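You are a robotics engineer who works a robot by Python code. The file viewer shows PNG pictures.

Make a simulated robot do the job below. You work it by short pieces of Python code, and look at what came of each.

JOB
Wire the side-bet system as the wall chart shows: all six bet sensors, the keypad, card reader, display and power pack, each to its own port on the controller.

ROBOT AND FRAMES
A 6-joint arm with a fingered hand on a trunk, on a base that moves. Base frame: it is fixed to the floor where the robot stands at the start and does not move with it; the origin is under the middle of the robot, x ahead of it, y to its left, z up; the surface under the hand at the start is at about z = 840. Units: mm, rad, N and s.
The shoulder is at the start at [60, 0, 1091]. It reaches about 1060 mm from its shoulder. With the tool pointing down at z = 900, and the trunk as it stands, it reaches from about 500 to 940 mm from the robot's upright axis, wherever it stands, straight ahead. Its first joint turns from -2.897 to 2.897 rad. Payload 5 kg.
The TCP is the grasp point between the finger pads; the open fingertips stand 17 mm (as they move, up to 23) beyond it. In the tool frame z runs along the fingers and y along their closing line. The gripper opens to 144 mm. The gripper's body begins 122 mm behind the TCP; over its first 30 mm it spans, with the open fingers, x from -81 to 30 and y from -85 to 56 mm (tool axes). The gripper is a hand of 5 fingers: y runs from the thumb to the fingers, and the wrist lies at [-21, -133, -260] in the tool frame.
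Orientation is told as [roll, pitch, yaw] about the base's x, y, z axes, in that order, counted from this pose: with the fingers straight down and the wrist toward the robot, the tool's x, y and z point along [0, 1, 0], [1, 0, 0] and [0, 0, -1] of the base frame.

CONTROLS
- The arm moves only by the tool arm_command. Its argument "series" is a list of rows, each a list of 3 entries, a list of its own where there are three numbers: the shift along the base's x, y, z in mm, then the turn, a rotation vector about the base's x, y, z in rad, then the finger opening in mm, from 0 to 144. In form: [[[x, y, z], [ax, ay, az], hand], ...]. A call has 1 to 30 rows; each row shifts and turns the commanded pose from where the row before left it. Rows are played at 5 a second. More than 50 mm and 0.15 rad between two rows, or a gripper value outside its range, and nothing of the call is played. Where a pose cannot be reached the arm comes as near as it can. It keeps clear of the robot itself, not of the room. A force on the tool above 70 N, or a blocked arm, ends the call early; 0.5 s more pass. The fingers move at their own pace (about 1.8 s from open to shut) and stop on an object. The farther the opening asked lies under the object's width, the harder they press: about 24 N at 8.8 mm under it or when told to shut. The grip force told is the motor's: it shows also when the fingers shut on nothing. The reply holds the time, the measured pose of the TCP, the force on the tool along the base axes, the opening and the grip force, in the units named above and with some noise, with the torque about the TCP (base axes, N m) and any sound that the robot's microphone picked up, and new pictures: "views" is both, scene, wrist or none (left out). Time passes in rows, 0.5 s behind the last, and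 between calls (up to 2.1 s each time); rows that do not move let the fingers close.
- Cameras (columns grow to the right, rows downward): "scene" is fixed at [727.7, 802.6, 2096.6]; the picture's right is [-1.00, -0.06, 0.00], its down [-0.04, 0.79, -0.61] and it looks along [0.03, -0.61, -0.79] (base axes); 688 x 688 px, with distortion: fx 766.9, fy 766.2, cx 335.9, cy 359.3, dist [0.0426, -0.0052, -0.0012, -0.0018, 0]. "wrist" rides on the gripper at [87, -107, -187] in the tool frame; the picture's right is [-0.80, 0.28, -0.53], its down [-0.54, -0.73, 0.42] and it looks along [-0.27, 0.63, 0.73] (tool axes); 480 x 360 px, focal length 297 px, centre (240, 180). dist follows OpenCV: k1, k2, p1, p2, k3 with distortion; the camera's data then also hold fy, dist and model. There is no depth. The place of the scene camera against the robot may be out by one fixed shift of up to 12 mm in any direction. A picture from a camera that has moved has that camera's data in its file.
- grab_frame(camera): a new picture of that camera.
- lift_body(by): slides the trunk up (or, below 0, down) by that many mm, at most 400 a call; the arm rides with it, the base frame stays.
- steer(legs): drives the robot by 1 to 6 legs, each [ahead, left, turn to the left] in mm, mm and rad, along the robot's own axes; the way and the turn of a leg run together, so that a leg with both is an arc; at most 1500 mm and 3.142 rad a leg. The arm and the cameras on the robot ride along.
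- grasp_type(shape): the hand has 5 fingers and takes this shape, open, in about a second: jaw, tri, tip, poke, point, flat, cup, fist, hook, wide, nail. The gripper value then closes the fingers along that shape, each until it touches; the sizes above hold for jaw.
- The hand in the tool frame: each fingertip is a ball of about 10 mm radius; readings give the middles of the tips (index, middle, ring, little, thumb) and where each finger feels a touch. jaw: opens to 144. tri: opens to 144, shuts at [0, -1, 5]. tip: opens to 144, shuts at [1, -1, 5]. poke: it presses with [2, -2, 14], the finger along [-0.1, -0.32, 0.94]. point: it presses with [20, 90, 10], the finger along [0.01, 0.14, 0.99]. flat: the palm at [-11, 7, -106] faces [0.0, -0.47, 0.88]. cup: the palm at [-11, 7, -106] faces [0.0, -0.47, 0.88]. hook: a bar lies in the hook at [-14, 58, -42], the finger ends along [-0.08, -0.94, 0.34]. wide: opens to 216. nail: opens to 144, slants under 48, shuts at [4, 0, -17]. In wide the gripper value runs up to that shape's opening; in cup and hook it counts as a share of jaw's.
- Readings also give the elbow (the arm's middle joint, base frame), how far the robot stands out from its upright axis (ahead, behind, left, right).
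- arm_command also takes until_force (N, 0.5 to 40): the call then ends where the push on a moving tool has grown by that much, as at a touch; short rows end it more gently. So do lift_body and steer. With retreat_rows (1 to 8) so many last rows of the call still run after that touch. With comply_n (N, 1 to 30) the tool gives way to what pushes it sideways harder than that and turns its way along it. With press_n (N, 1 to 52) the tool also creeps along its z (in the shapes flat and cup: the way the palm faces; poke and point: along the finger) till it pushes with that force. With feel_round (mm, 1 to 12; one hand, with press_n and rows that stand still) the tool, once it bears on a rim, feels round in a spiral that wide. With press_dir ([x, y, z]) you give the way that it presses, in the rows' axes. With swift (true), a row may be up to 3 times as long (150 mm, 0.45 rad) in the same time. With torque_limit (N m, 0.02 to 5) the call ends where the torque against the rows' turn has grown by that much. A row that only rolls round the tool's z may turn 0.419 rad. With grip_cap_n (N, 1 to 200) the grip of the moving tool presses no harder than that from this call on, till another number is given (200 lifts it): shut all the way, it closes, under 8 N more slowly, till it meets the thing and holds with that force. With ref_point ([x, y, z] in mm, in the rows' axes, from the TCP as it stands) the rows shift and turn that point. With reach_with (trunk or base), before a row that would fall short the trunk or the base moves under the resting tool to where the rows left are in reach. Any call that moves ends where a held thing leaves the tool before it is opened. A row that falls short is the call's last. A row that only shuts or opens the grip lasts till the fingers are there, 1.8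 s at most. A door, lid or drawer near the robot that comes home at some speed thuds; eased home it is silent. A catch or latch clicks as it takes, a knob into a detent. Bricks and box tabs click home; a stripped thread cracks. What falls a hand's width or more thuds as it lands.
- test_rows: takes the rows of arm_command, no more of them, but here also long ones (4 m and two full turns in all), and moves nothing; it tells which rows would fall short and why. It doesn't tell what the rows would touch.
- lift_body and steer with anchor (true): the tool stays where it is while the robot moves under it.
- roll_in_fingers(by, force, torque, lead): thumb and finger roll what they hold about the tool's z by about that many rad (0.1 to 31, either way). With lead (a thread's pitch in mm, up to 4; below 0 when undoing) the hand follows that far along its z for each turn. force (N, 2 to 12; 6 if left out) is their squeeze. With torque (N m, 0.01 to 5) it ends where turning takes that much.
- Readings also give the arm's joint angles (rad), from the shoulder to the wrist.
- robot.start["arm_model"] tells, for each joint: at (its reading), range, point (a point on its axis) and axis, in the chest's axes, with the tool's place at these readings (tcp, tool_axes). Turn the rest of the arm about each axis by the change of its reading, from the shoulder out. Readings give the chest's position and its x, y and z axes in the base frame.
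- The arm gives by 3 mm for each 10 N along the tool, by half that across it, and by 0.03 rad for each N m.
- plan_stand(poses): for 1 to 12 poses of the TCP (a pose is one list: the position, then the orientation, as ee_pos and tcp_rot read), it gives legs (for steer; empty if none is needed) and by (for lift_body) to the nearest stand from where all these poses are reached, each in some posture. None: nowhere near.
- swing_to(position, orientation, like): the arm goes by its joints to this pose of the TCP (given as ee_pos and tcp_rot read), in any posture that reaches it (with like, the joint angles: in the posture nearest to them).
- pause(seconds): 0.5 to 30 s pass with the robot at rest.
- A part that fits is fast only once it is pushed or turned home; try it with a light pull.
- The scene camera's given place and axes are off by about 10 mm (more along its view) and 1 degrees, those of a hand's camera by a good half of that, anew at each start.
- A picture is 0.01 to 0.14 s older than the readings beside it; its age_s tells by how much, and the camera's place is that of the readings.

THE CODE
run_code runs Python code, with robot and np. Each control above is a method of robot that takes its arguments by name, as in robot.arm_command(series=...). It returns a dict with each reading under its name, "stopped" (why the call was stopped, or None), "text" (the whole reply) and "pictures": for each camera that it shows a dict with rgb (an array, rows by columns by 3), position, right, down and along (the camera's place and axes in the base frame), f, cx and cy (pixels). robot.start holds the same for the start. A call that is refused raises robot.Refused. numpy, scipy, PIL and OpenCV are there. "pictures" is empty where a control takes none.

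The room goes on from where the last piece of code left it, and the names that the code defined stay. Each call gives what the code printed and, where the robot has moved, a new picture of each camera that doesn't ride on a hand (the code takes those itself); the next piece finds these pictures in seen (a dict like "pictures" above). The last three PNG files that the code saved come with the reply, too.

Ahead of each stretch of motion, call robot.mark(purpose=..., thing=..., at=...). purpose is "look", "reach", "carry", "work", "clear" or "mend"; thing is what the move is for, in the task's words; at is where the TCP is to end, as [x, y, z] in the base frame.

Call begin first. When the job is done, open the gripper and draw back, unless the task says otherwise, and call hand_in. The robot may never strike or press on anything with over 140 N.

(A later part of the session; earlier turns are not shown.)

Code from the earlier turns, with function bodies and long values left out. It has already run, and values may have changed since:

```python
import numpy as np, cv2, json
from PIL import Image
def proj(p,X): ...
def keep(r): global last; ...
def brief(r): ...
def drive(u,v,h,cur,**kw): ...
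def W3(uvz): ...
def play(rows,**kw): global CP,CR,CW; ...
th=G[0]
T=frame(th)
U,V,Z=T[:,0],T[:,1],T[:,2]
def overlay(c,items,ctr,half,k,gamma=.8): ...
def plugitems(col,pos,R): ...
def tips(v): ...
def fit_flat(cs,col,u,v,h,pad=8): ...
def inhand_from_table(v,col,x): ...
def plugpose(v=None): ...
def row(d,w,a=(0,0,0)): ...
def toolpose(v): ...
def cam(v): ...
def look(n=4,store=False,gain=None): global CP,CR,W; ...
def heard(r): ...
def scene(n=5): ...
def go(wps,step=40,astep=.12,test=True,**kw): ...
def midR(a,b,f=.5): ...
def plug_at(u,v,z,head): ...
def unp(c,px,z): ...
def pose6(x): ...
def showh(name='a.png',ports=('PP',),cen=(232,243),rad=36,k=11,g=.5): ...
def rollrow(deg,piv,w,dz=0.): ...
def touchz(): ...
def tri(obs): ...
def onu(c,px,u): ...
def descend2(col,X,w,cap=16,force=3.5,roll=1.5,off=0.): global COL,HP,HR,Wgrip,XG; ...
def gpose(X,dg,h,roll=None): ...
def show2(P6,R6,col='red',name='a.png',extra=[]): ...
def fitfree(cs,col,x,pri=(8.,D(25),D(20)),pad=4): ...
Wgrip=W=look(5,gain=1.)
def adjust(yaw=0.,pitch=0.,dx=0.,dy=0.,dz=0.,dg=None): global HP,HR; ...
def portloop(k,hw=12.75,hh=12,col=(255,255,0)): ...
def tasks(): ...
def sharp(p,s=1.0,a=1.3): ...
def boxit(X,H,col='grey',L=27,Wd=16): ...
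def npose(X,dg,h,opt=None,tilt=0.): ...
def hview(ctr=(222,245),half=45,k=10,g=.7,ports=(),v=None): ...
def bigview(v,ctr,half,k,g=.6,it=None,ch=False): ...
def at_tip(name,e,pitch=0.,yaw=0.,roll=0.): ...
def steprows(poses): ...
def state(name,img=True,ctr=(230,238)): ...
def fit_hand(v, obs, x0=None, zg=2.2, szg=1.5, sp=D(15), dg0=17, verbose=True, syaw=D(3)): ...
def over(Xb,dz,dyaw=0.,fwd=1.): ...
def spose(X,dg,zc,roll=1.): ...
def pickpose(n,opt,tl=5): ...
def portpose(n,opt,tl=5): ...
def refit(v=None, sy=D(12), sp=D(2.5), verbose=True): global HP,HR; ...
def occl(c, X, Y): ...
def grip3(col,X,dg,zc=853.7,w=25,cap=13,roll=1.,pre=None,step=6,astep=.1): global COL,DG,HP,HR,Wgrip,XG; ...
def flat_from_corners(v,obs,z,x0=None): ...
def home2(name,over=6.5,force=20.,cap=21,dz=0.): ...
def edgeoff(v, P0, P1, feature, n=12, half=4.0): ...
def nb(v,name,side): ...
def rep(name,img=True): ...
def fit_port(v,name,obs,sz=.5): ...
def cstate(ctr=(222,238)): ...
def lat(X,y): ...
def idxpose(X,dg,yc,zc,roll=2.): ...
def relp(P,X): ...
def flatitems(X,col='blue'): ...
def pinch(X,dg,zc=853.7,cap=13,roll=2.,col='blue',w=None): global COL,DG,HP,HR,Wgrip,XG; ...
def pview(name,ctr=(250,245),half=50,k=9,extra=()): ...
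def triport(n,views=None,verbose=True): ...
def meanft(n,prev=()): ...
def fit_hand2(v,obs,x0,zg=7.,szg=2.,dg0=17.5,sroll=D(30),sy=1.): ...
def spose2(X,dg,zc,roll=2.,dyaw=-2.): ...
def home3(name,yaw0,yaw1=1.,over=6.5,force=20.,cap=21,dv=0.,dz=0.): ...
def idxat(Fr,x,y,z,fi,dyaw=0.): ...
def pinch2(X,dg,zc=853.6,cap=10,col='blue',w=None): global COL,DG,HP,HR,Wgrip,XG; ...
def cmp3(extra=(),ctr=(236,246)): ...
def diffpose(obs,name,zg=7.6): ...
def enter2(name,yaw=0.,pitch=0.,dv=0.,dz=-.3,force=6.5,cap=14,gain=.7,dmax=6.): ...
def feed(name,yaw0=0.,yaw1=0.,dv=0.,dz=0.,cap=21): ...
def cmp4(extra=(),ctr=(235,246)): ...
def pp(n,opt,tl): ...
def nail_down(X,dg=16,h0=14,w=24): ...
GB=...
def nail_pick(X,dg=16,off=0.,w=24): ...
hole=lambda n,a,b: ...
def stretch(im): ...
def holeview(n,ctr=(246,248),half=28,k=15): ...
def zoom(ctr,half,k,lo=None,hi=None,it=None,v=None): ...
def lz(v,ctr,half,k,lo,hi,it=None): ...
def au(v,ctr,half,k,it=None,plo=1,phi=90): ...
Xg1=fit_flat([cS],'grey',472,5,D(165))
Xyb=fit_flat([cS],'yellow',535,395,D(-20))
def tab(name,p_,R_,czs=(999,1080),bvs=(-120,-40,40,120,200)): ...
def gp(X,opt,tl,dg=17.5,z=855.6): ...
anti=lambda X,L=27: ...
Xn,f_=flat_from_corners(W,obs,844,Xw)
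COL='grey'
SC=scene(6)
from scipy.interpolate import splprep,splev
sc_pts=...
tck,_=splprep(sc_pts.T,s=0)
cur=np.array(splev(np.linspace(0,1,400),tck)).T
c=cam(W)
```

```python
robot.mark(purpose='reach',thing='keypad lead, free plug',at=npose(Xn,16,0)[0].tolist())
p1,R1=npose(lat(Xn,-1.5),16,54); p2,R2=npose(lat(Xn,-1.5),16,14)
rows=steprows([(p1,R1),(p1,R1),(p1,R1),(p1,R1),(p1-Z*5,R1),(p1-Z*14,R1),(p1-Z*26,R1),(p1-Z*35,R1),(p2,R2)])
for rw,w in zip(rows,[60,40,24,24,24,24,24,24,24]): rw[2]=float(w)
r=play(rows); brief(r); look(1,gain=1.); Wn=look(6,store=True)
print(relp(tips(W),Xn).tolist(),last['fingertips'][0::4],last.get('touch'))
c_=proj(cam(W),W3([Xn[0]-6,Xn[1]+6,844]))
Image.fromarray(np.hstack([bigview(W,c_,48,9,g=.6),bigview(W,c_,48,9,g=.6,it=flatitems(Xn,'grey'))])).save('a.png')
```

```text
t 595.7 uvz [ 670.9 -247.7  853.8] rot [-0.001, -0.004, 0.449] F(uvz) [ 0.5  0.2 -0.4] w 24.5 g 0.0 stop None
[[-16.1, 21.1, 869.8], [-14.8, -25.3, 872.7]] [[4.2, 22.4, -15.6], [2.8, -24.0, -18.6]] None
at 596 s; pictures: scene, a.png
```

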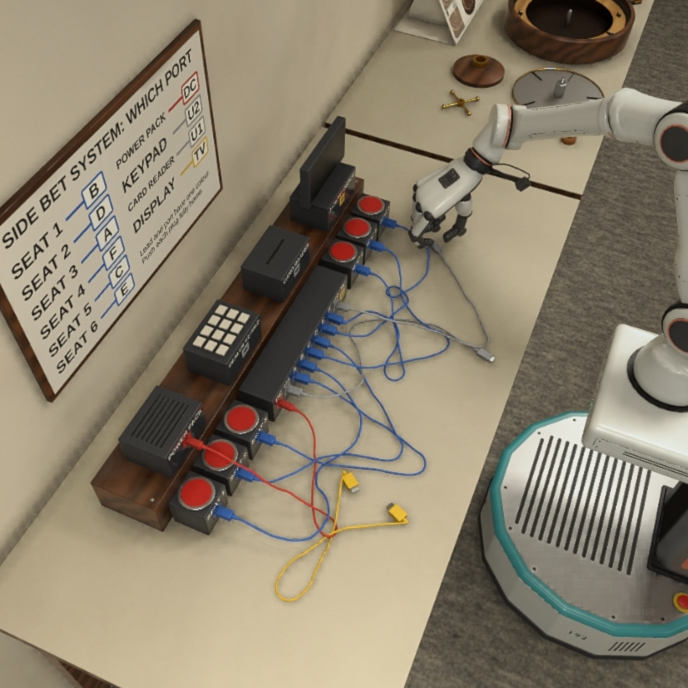

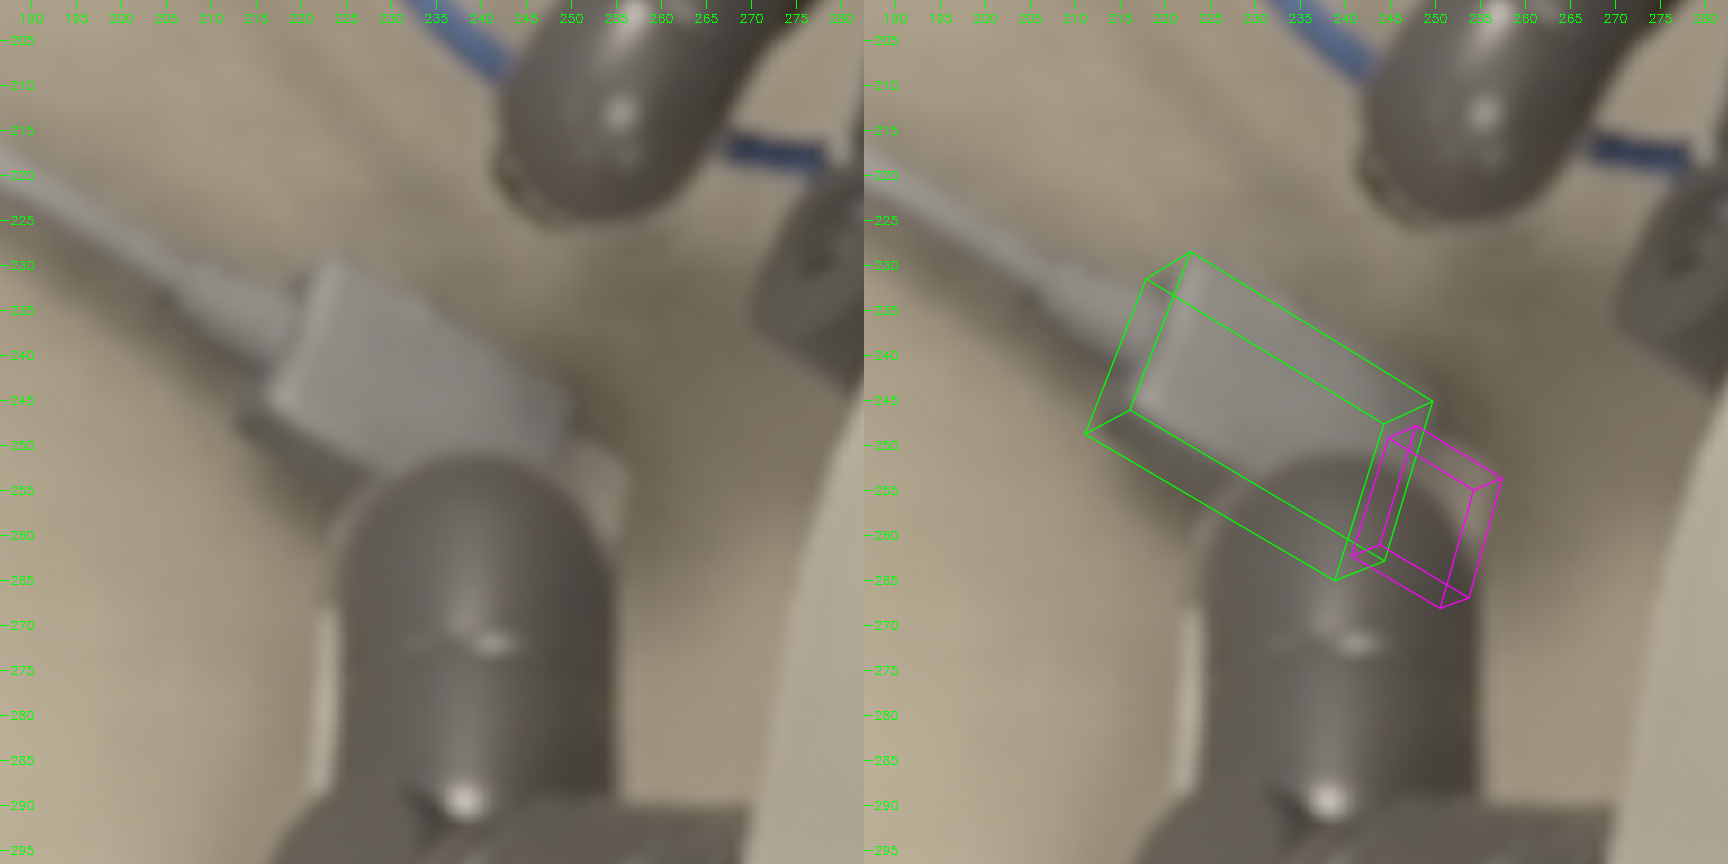

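```python
r=nail_pick(Xn,16,0.6); Wn=look(6,store=True)
c_=proj(cam(W),W3([Xn[0]-6,Xn[1]+6,844]))
Image.fromarray(np.hstack([bigview(W,c_,36,12,g=.55),bigview(W,c_,36,12,g=.55,it=flatitems(Xn,'grey'))])).save('a.png')
```

```text
t 597.5 uvz [ 671.8 -245.5  835.3] rot [-0.001, -0.006, 0.449] F(uvz) [-0.1 -0.4  1.8] w 23.9 g 0.0 stop stopped in row 5: the force on the tool changed by as much as was asked; the commanded pose now lies on the row's line, as far along as the tool got
[[-15.9, 23.2, 850.7], [-16.3, -23.0, 853.4]] [array([ 677.2, -227. ,  839.6])]
t 598.9 uvz [ 672.1 -245.3  834. ] rot [0.0, -0.003, 0.449] F(uvz) [1.  0.5 2.9] w 13.2 g 5.2 stop None
[[-17.4, 16.6, 850.5], [-16.9, -17.6, 852.1]] [array([ 673. , -235.8,  848.1]), array([ 662.3, -251.2,  849.9])] [[3.8, 15.5, -16.5], [3.2, -18.7, -18.2]]
at 599 s; pictures: scene, a.png
```

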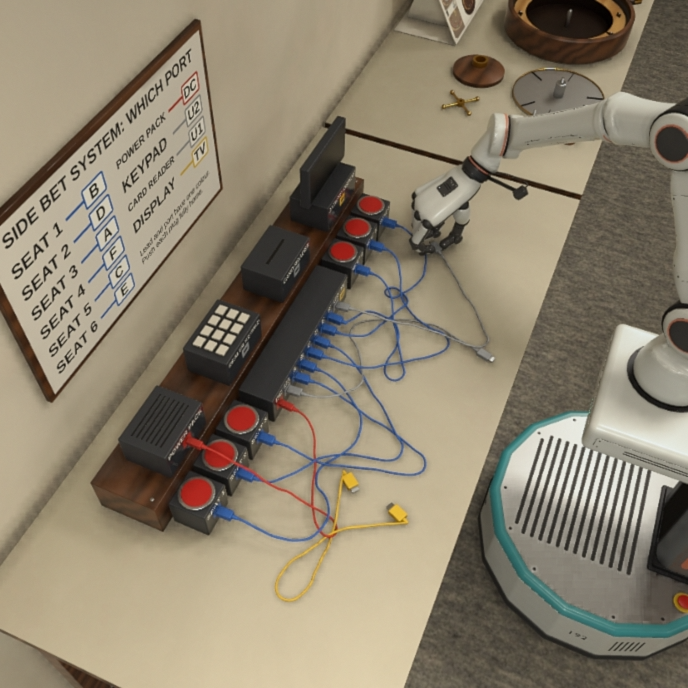

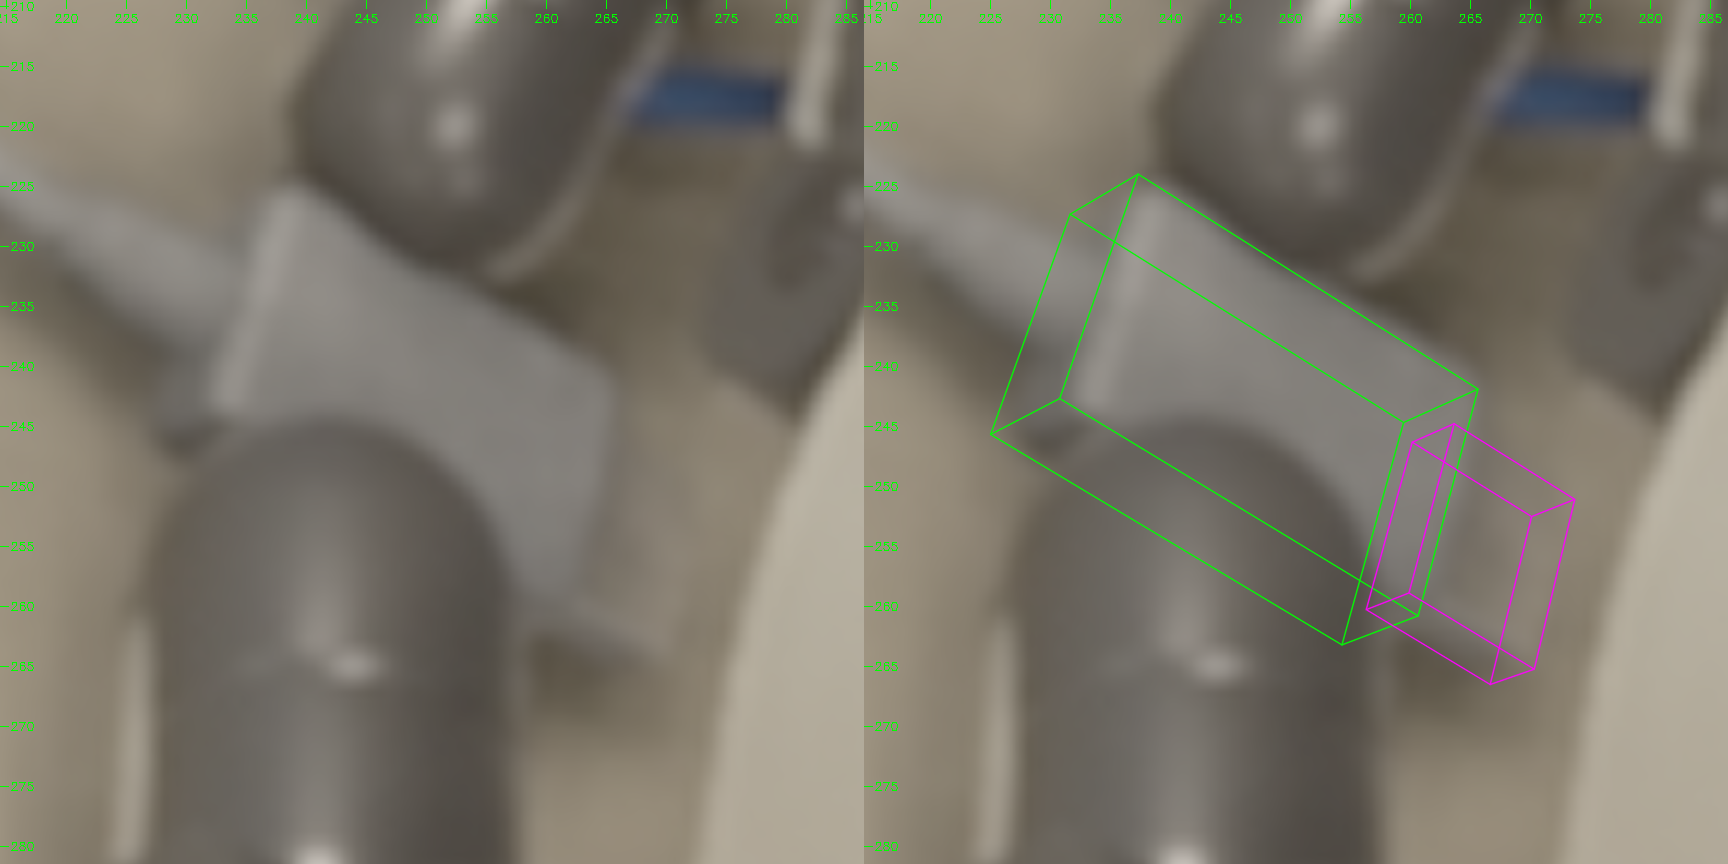

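```python
obs=[(GB['LR'],(238.3,224.3)),(GB['RR'],(232.2,243)),(GB['LF'],(265.8,240.8)),(GB['RF'],(262,259.7))]
for z in (844,845,846):
    X_,f_=flat_from_corners(W,obs,z,Xn); print(z,X_[:2].round(1),np.degrees(X_[2]).round(1),f_.round(1),relp(tips(W),X_).tolist())
XG,f_=flat_from_corners(W,obs,844,Xn); HP,HR=inhand_from_table(W,'grey',XG); print(HP.round(1)); DG=16
robot.mark(purpose='carry',thing='keypad lead, free plug',at=npose(anti(Xg1),16,4)[0].tolist())
r=play([row([0,0,6],0),row([0,0,8],0),row([-2,-1,8],0)],grip_cap_n=5); brief(r); look(1,gain=1.); look(6)
print(last['fingertips'][0::4],last.get('touch'))
p,R=toolpose(W)
Image.fromarray(np.vstack([np.hstack([bigview(Wn,c_,36,12,g=.55),bigview(W,c_,36,12,g=.55,it=plugitems(COL,p+R@HP,R@HR))])])).save('a.png')
```

```text
844 [ 681.7 -255. ] -41.5 [-0.6  0.1 -0.1 -0.2  0.5  0.3  0.2 -0.2] [[-17.5, 16.0, 850.5], [-18.3, -18.2, 852.1]]
845 [ 680.9 -255.1] -41.4 [-0.7  0.  -0.1 -0.2  0.6  0.3  0.3 -0.1] [[-16.9, 16.6, 850.5], [-17.8, -17.6, 852.1]]
846 [ 680.1 -255.2] -41.4 [-0.7 -0.1 -0.2 -0.2  0.7  0.2  0.4 -0. ] [[-16.4, 17.2, 850.5], [-17.3, -17.0, 852.1]]
[-14.3   0.2 -10.1]
t 600.0 uvz [ 669.9 -246.9  853.8] rot [0.0, -0.004, 0.452] F(uvz) [0.5 1.  0.6] w 12.3 g 5.1 stop None
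[[3.8, 15.5, -16.5], [3.2, -18.7, -18.2]] [[4.8, 7.0, -16.2], None, None, None, [2.9, -10.4, -14.7]]
at 600 s; pictures: scene, a.png
```

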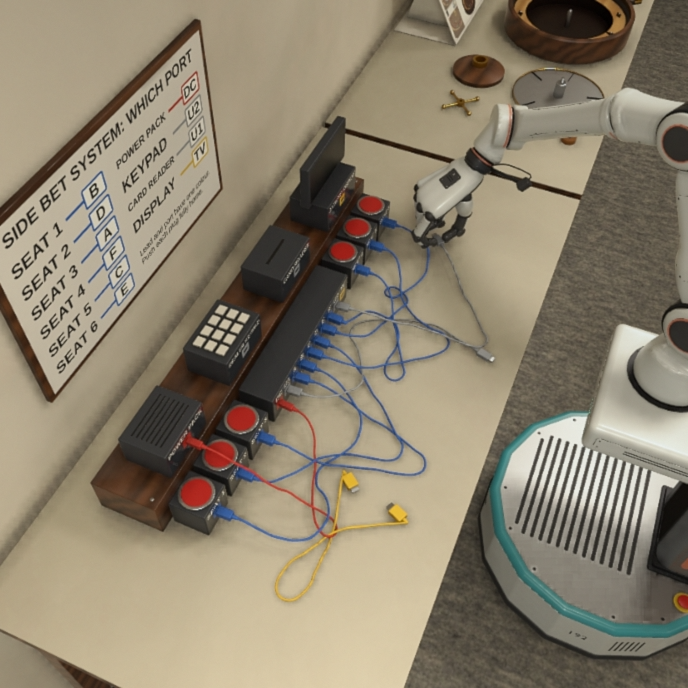

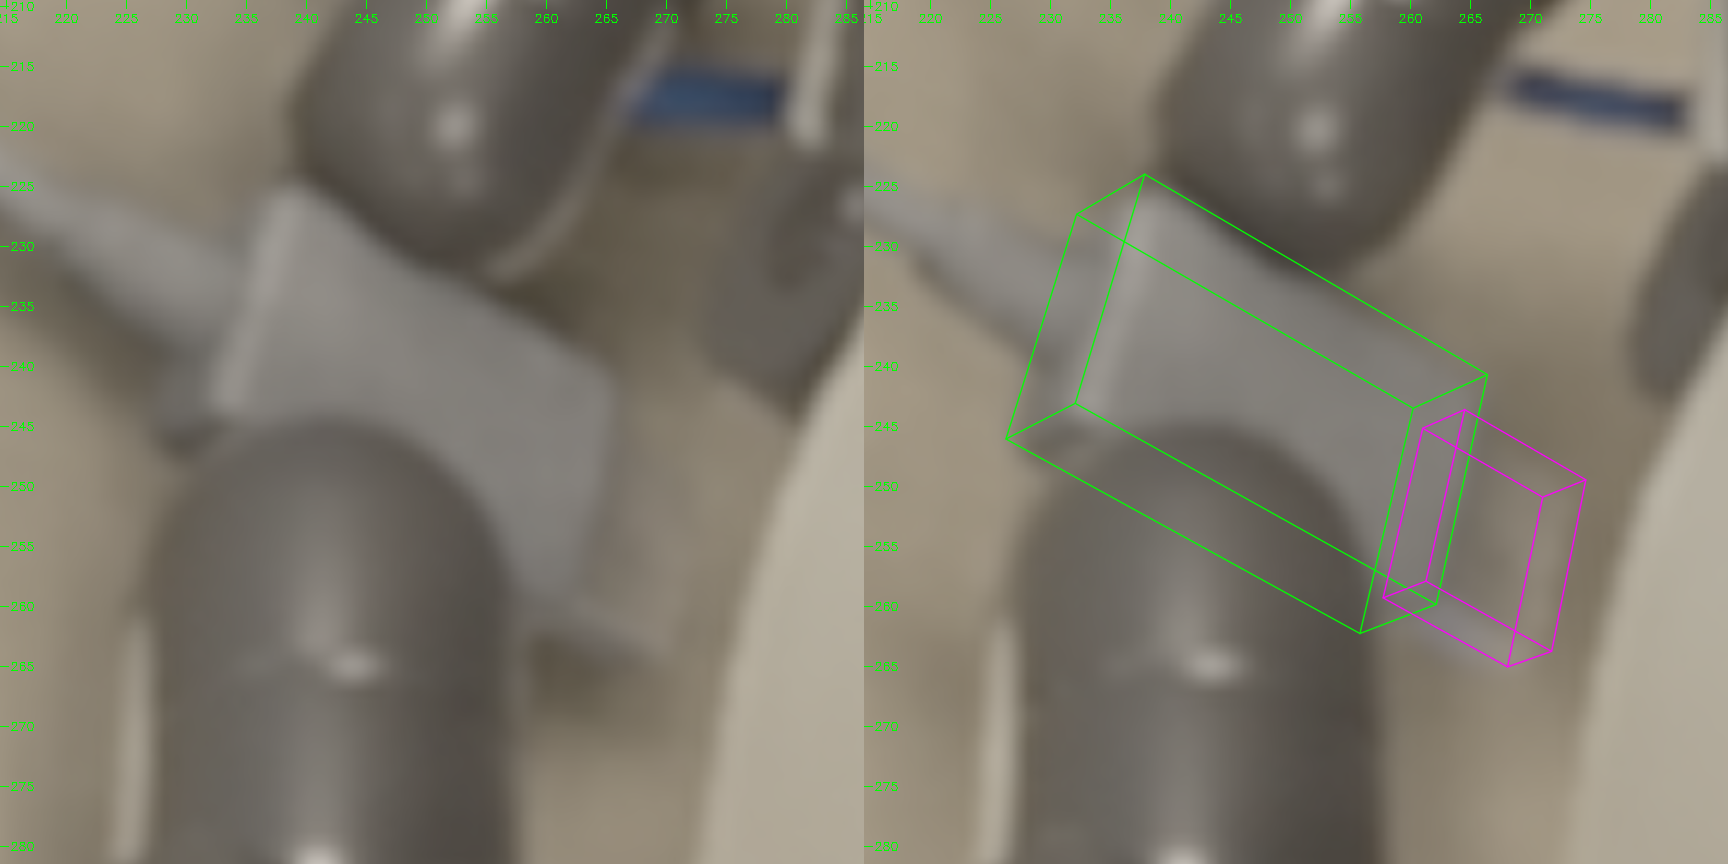

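```python
adjust(pitch=1.0,dz=-.3,dg=16)
Xp=anti(Xg1); print(Xp[:2].round(1),np.degrees(Xp[2]).round(1))
pe,Re=plug_at(Xp[0],Xp[1],874,np.degrees(Xp[2])); print((pe@T).round(1))
r=go([(W3([630,-245,874]),CR,0),(W3([515,-150,880]),midR(CR,Re,.6),0),(pe,Re,0)],36,grip_cap_n=6)
look(1,gain=1.); look(8,store=True); SC=scene(6)
print(last['fingertips'][0::4],last.get('touch'))
p,R=toolpose(W)
it=plugitems(COL,p+R@HP,R@HR)+flatitems(Xg1,'grey')
Image.fromarray(W['rgb'].astype(np.uint8)).resize((960,720),Image.LANCZOS).save('b.png')
Image.fromarray(np.hstack([bigview(W,(238,245),44,10,g=.55),bigview(W,(238,245),44,10,g=.55,it=it)])).save('a.png')
Image.fromarray(overlay(SC,[],(475,335),50,9,.8)).save('c.png')
```

```text
[495.9  -2.5] -22.4
[482.9   3.2 864.3]
t 603.2 uvz [484.8   4.8 865.4] rot [-0.011, -0.001, 0.783] F(uvz) [ 0.2 -0.2  0.2] w 11.9 g 5.8 stop None
[[3.8, 15.5, -16.5], [2.7, -17.8, -18.2]] [[3.6, 6.7, -15.4], None, None, None, [2.9, -10.5, -15.0]]
at 603 s; pictures: scene, b.png, a.png, c.png
```

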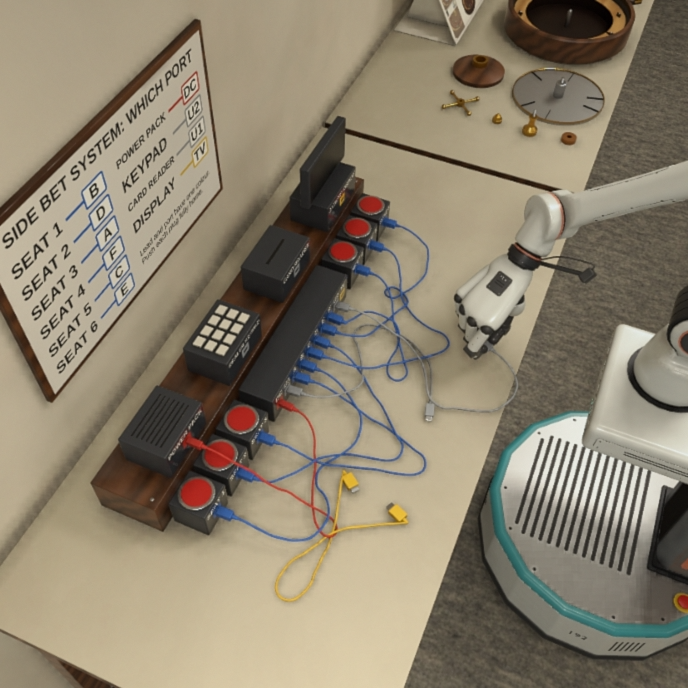

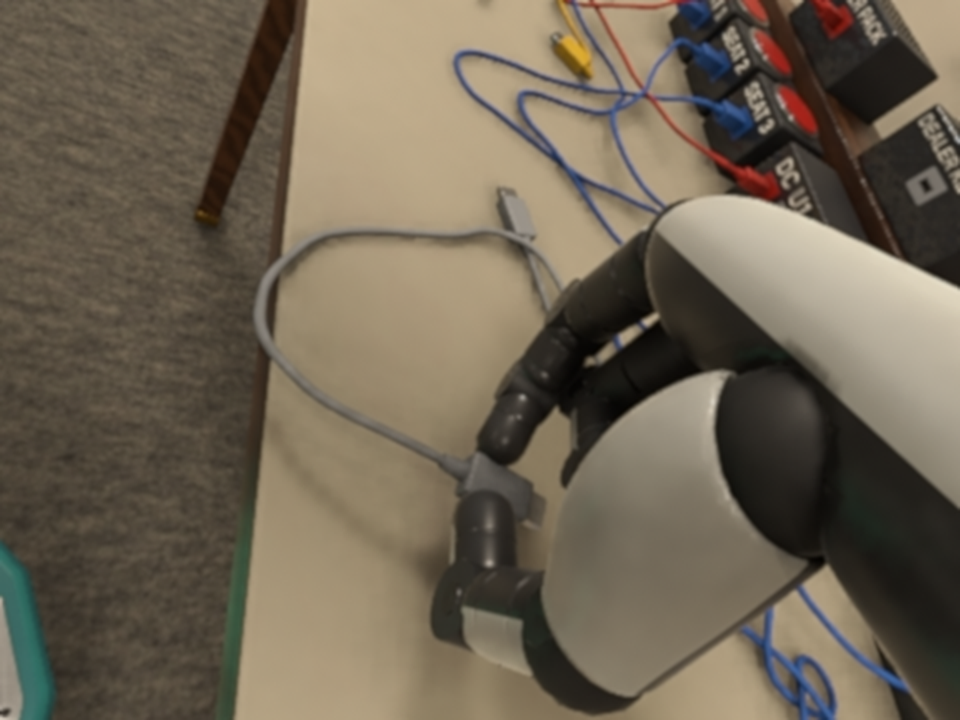

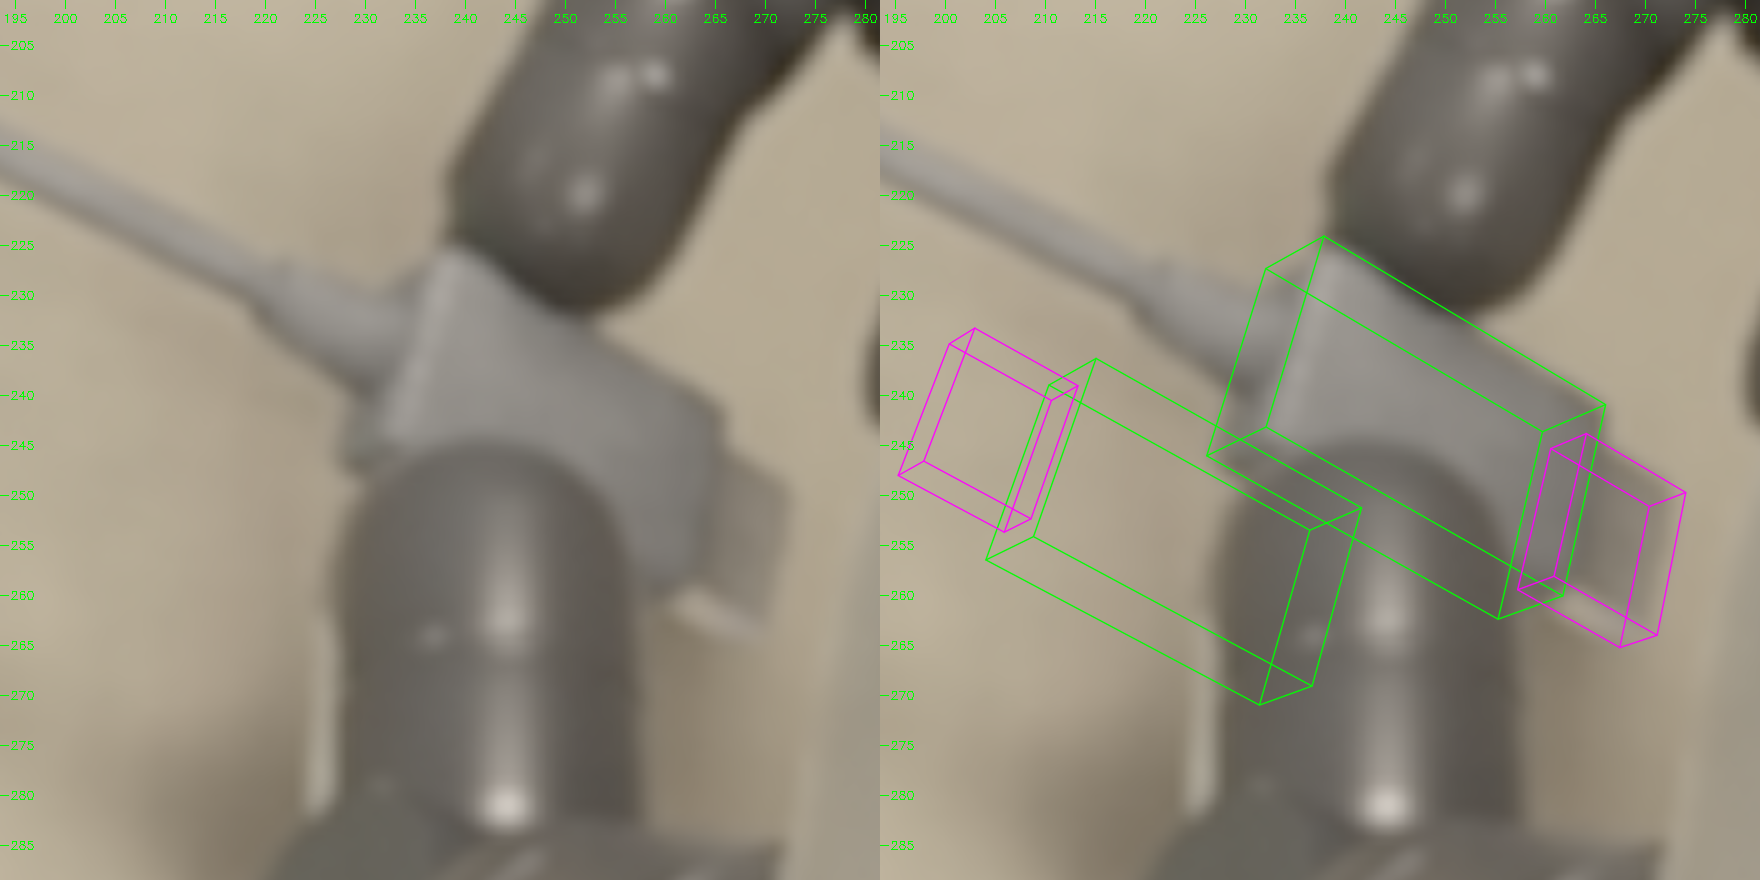

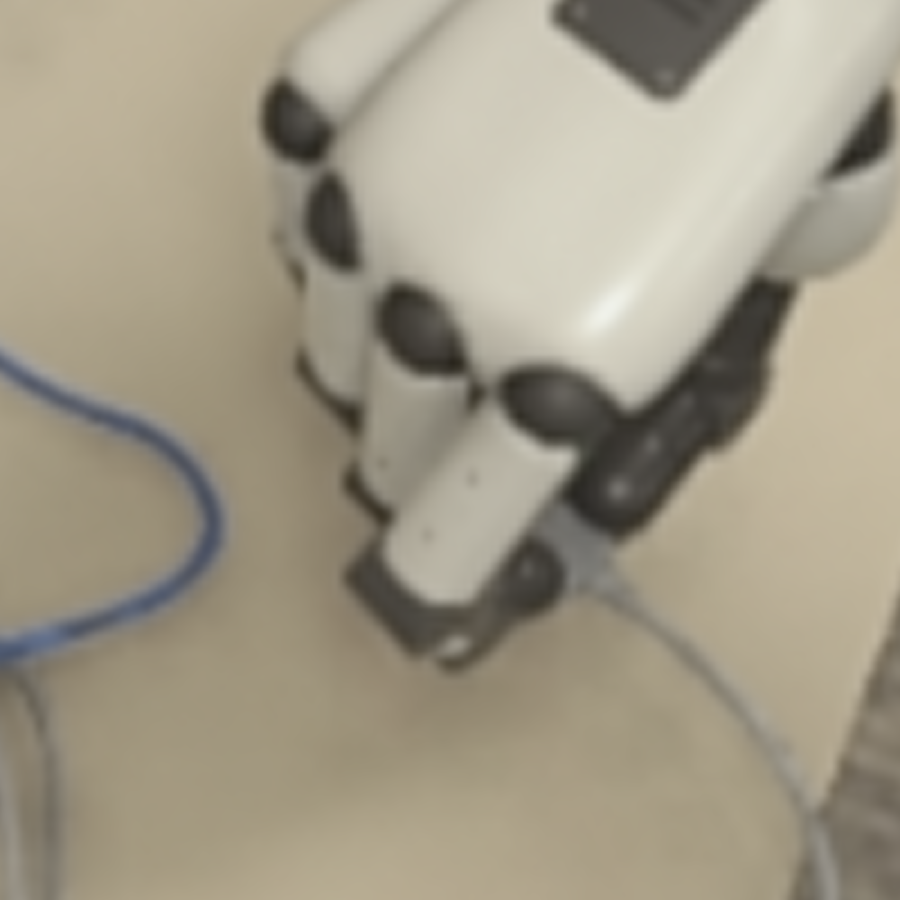

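```python
tab('yb nail B',*npose(Xyb,16,10,'B'),(999,),(120,140,160)); tab('yb A22',*gp(Xyb,'A',22),(999,),(120,140,160)); tab('KP A22',*pp('KP','A',22),(999,),(120,140,160)); tab('TV B',*pp('TV','B',6),(999,),(120,140,160)); tab('DP A',*pp('DP','A',14),(999,),(120,140,160))
robot.mark(purpose='carry',thing='keypad lead, free plug',at=npose(Xyb,16,6)[0].tolist())
r=go([(W3([500,20,915]),CR,0)],25,grip_cap_n=6)
r=drive(65.7,140,th,last['robot x, y, heading']); brief(r); print(r['robot x, y, heading'],heard(r))
look(1,gain=1.); look(4); SC=scene(6)
print(last['fingertips'][0::4],last.get('touch'))
p,R=toolpose(W)
it=plugitems(COL,p+R@HP,R@HR)+flatitems(Xyb,'yellow')
Image.fromarray(overlay(cam(W),it,(240,180),240,2,.8)).save('b.png')
```

```text
yb nail B       0.22 0.23 0.24
yb A22          0.34 0.35 0.37
KP A22          0.23 0.24 0.25
TV B            0.23 0.22 0.20
DP A            0.23 0.22 0.21
t 604.4 uvz [498.4  21.5 914.1] rot [-0.013, 0.0, 0.785] F(uvz) [ 0.8 -0.7  0.5] w 11.9 g 6.1 stop None
t 606.3 uvz [504.1 269.  914.7] rot [-0.013, -0.001, 0.782] F(uvz) [ 0.3 -0.1 -0.8] w 11.0 g 6.0 stop None
[109.9, 104.2, -0.356] []
[[4.0, 15.6, -16.3], [3.7, -17.7, -17.3]] [[4.4, 8.0, -15.7], None, None, None, [3.8, -9.0, -14.8]]
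at 606 s; pictures: scene, b.png
```

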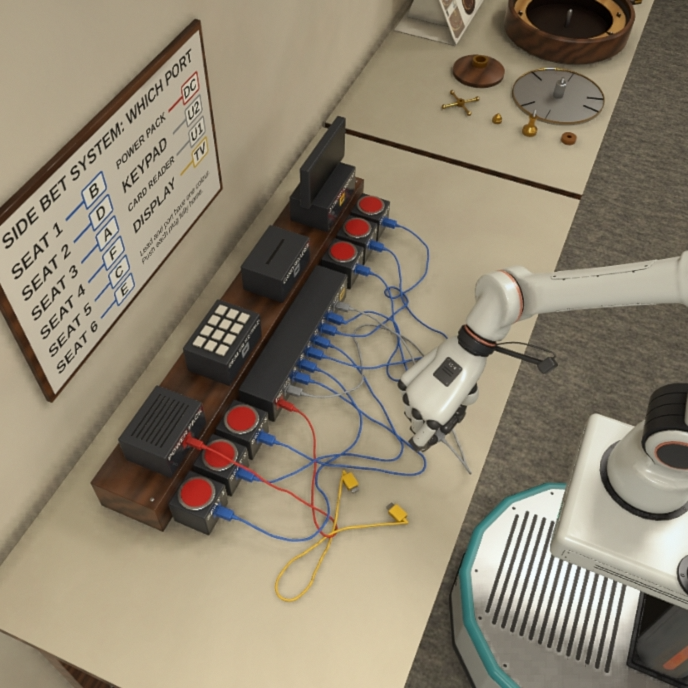

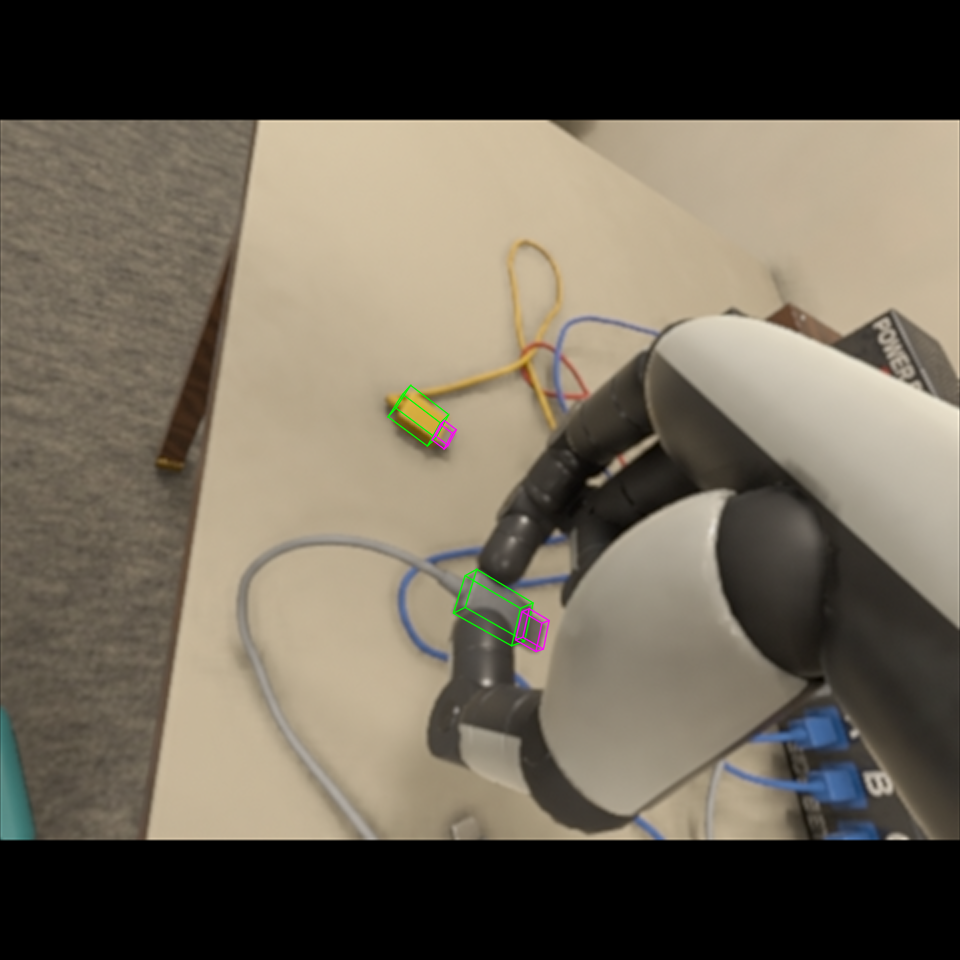

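```python
Xy=fit_flat([cam(W)],'yellow',*Xyb); print(Xy[:2].round(1),np.degrees(Xy[2]).round(1))
Xy=(Xy+Xyb)/2
fw=lambda X,d:np.array([X[0]+d*np.cos(X[2]),X[1]+d*np.sin(X[2]),X[2]])
Xp=fw(Xy,1.0); pe,Re=plug_at(Xp[0],Xp[1],868,np.degrees(Xp[2]))
r=go([(pe+Z*30-V*35,Re,0),(pe,Re,0)],30,grip_cap_n=6)
look(1,gain=1.); look(8,store=True)
print(last['fingertips'][0::4],last.get('touch'))
p,R=toolpose(W)
it=plugitems(COL,p+R@HP,R@HR)+flatitems(Xy,'yellow')
Image.fromarray(W['rgb'].astype(np.uint8)).resize((960,720),Image.LANCZOS).save('b.png')
Image.fromarray(np.hstack([bigview(W,(240,245),40,11,g=.55),bigview(W,(240,245),40,11,g=.55,it=it)])).save('a.png')
```

```text
[530.7 394.2] -27.4
t 608.2 uvz [520.2 403.4 858.4] rot [-0.016, -0.001, 0.703] F(uvz) [-0.   0.3  0. ] w 10.5 g 6.4 stop None
[[4.1, 15.0, -15.3], [3.2, -17.9, -18.2]] [[4.4, 7.1, -14.7], None, None, None, [3.5, -9.9, -14.5]]
at 608 s; pictures: scene, b.png, a.png
```

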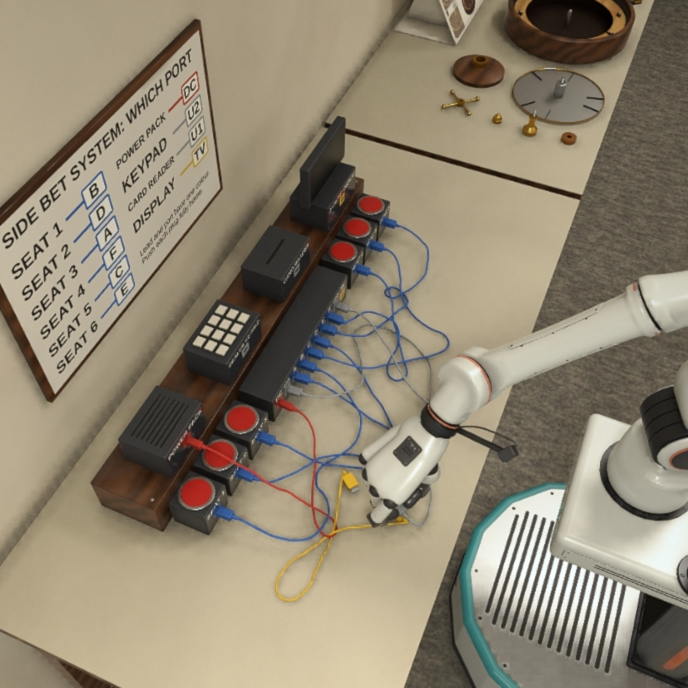

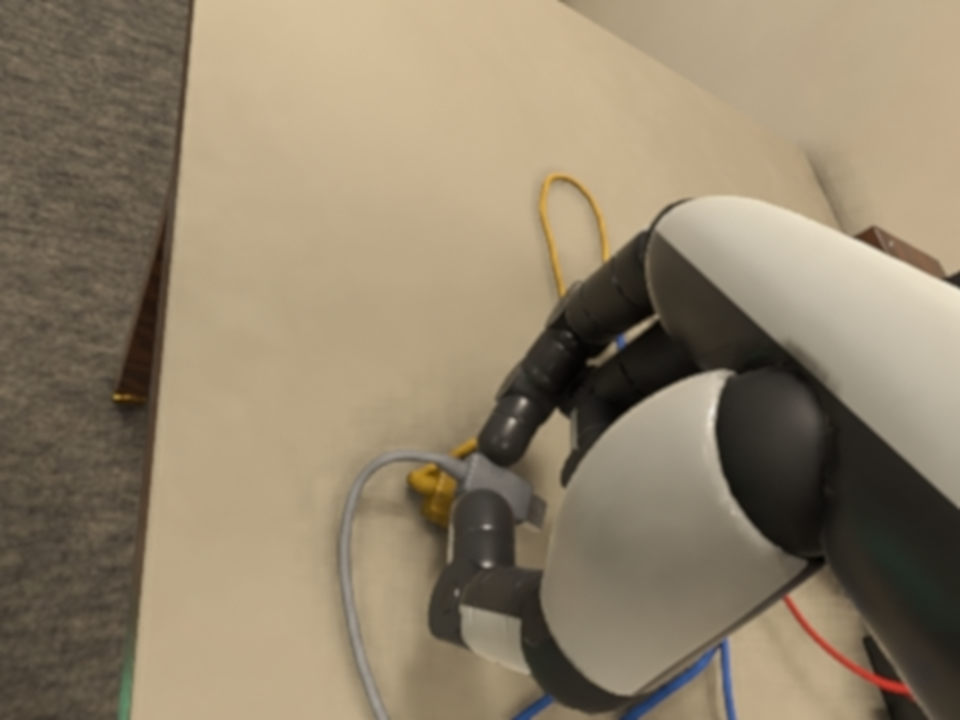

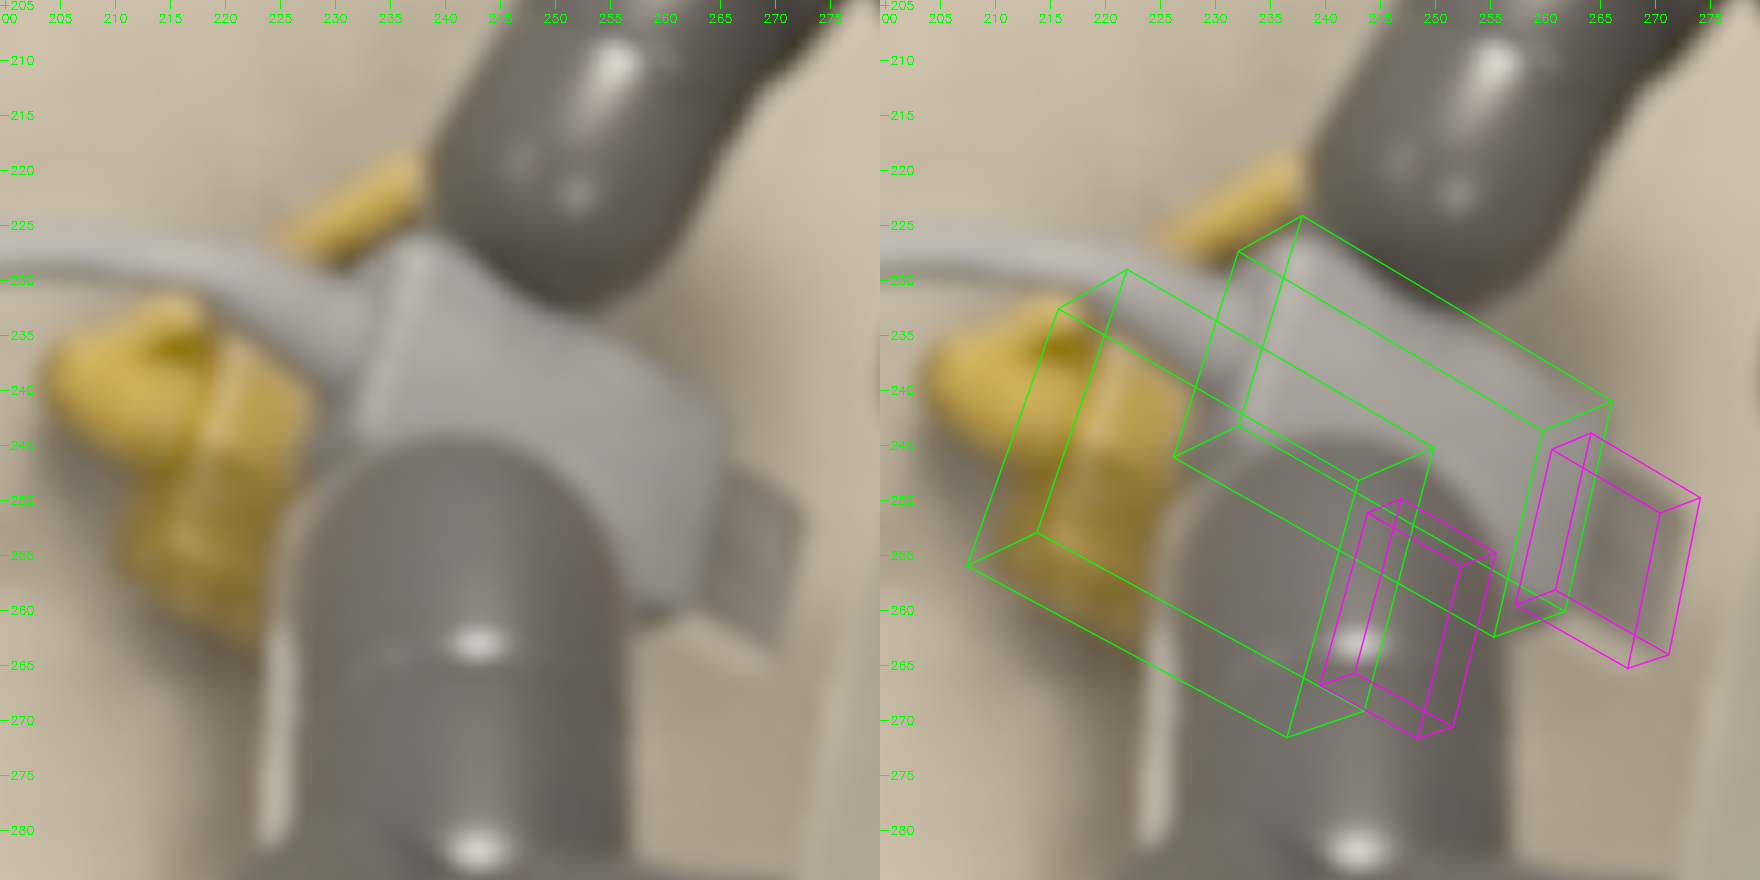

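```python
d=np.array([np.cos(Xy[2]),np.sin(Xy[2]),0])
r=play([row(d*1.5+[0,0,-4],0),row([0,0,-4],0),row([0,0,-3],0),row([0,0,-2.5],0),row([0,0,-2.5],0),row([0,0,-2],0)],until_force=2,grip_cap_n=6); brief(r)
look(1,gain=1.); Wd=look(6); print((plugpose(W)[0]@T).round(1),last['fingertips'][0::4],touchz())
r=play([row([0,0,.5],18)]); brief(r); look(1); look(6)
print(last['fingertips'][0::4],touchz())
p,R=toolpose(W)
it=plugitems(COL,p+R@HP,R@HR)+flatitems(Xy,'yellow')
Image.fromarray(np.hstack([bigview(Wd,(243,243),40,11,g=.55),bigview(W,(243,243),40,11,g=.55,it=it)])).save('a.png')
```

```text
t 609.6 uvz [518.3 402.4 847.2] rot [-0.016, -0.003, 0.703] F(uvz) [ 0.4 -0.6  0.5] w 10.5 g 5.7 stop stopped in row 5: the force on the tool changed by as much as was asked; the commanded pose now lies on the row's line, as far along as the tool got
[530.9 395.3 857. ] [[5.1, 15.1, -14.2], [3.2, -17.9, -18.2]] [array([517.7, 410.2, 862.7]), array([509.6, 395.6, 861.1])]
t 610.6 uvz [518.3 402.5 847.2] rot [-0.016, -0.003, 0.703] F(uvz) [-0.4 -0.   0.2] w 15.1 g 0.1 stop None
[[4.5, 17.8, -15.2], [3.5, -22.1, -17.7]] []
at 611 s; pictures: scene, a.png
```

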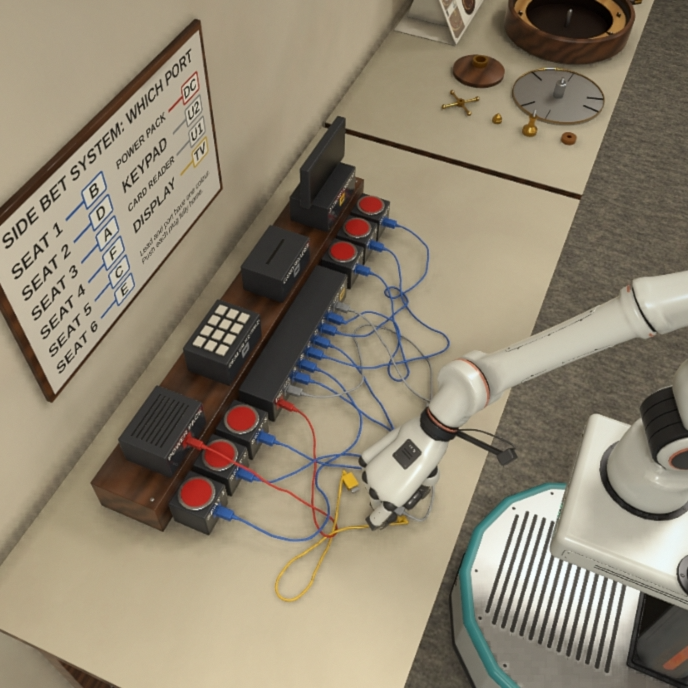

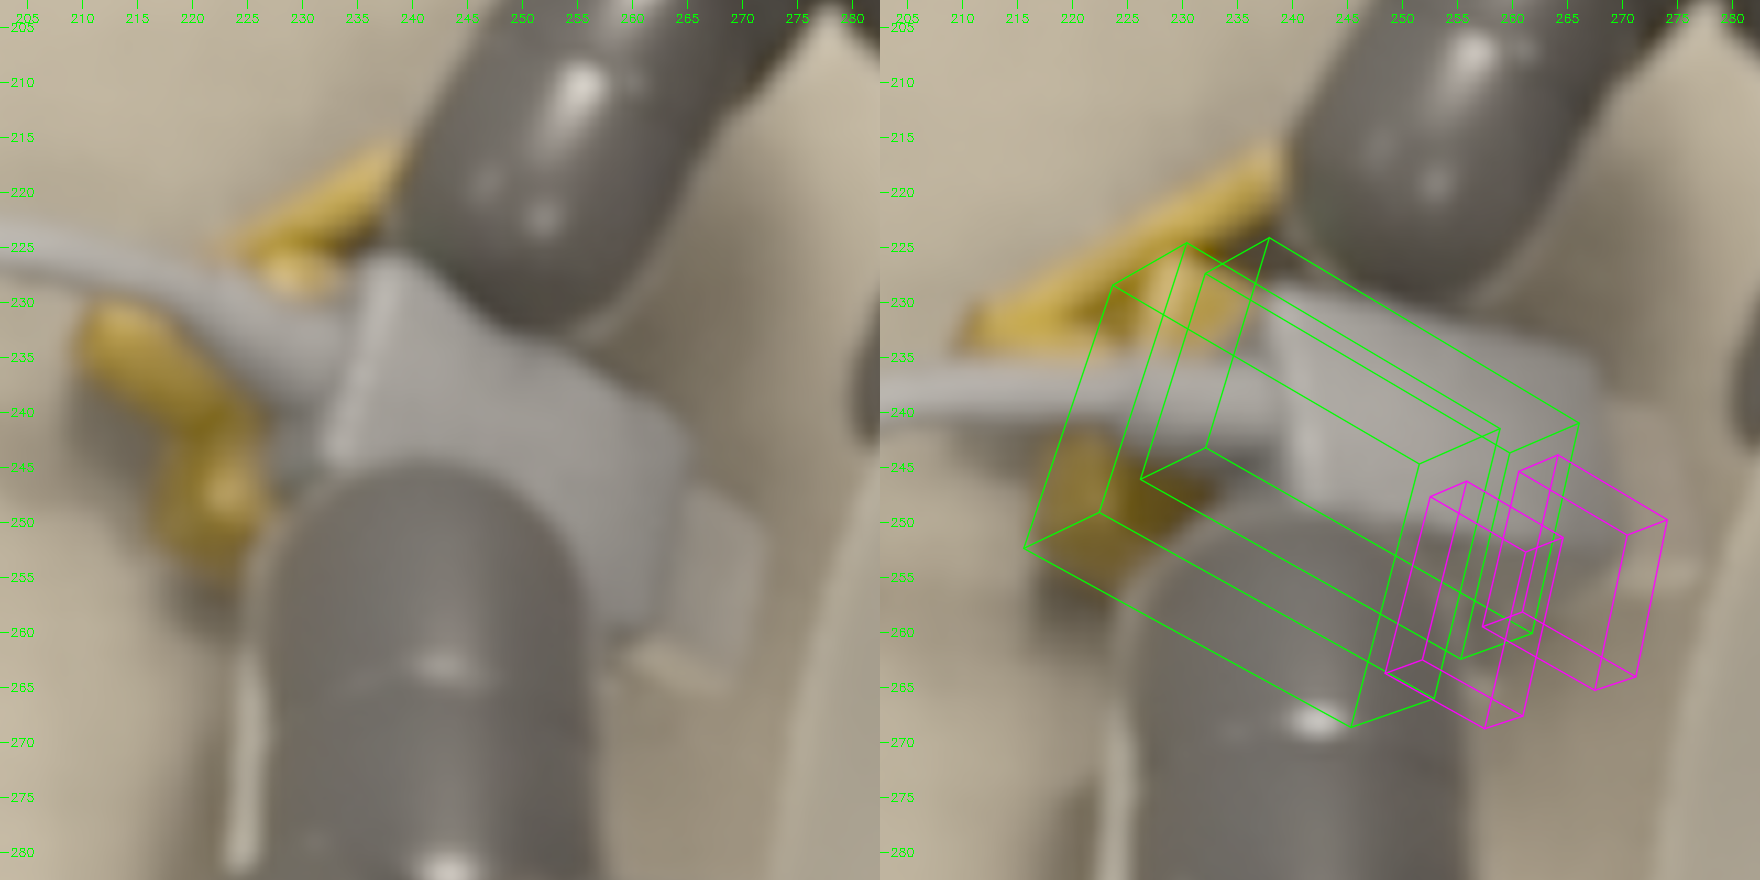

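```python
robot.mark(purpose='clear',thing='keypad lead, free plug',at=(CP+Z*38).tolist())
r=play([row([0,0,0],29)]); brief(r); look(1); W1=look(4)
print(last['fingertips'][0::4],touchz())
Image.fromarray(np.hstack([bigview(W1,(243,243),40,11,g=.55)])).save('a.png')
```

```text
t 611.8 uvz [518.4 402.4 847.2] rot [-0.016, -0.003, 0.703] F(uvz) [ 0.2  0.4 -0.4] w 30.1 g 0.1 stop None
[[3.1, 25.2, -16.1], [2.8, -27.7, -17.4]] []
at 612 s; pictures: scene, a.png
```

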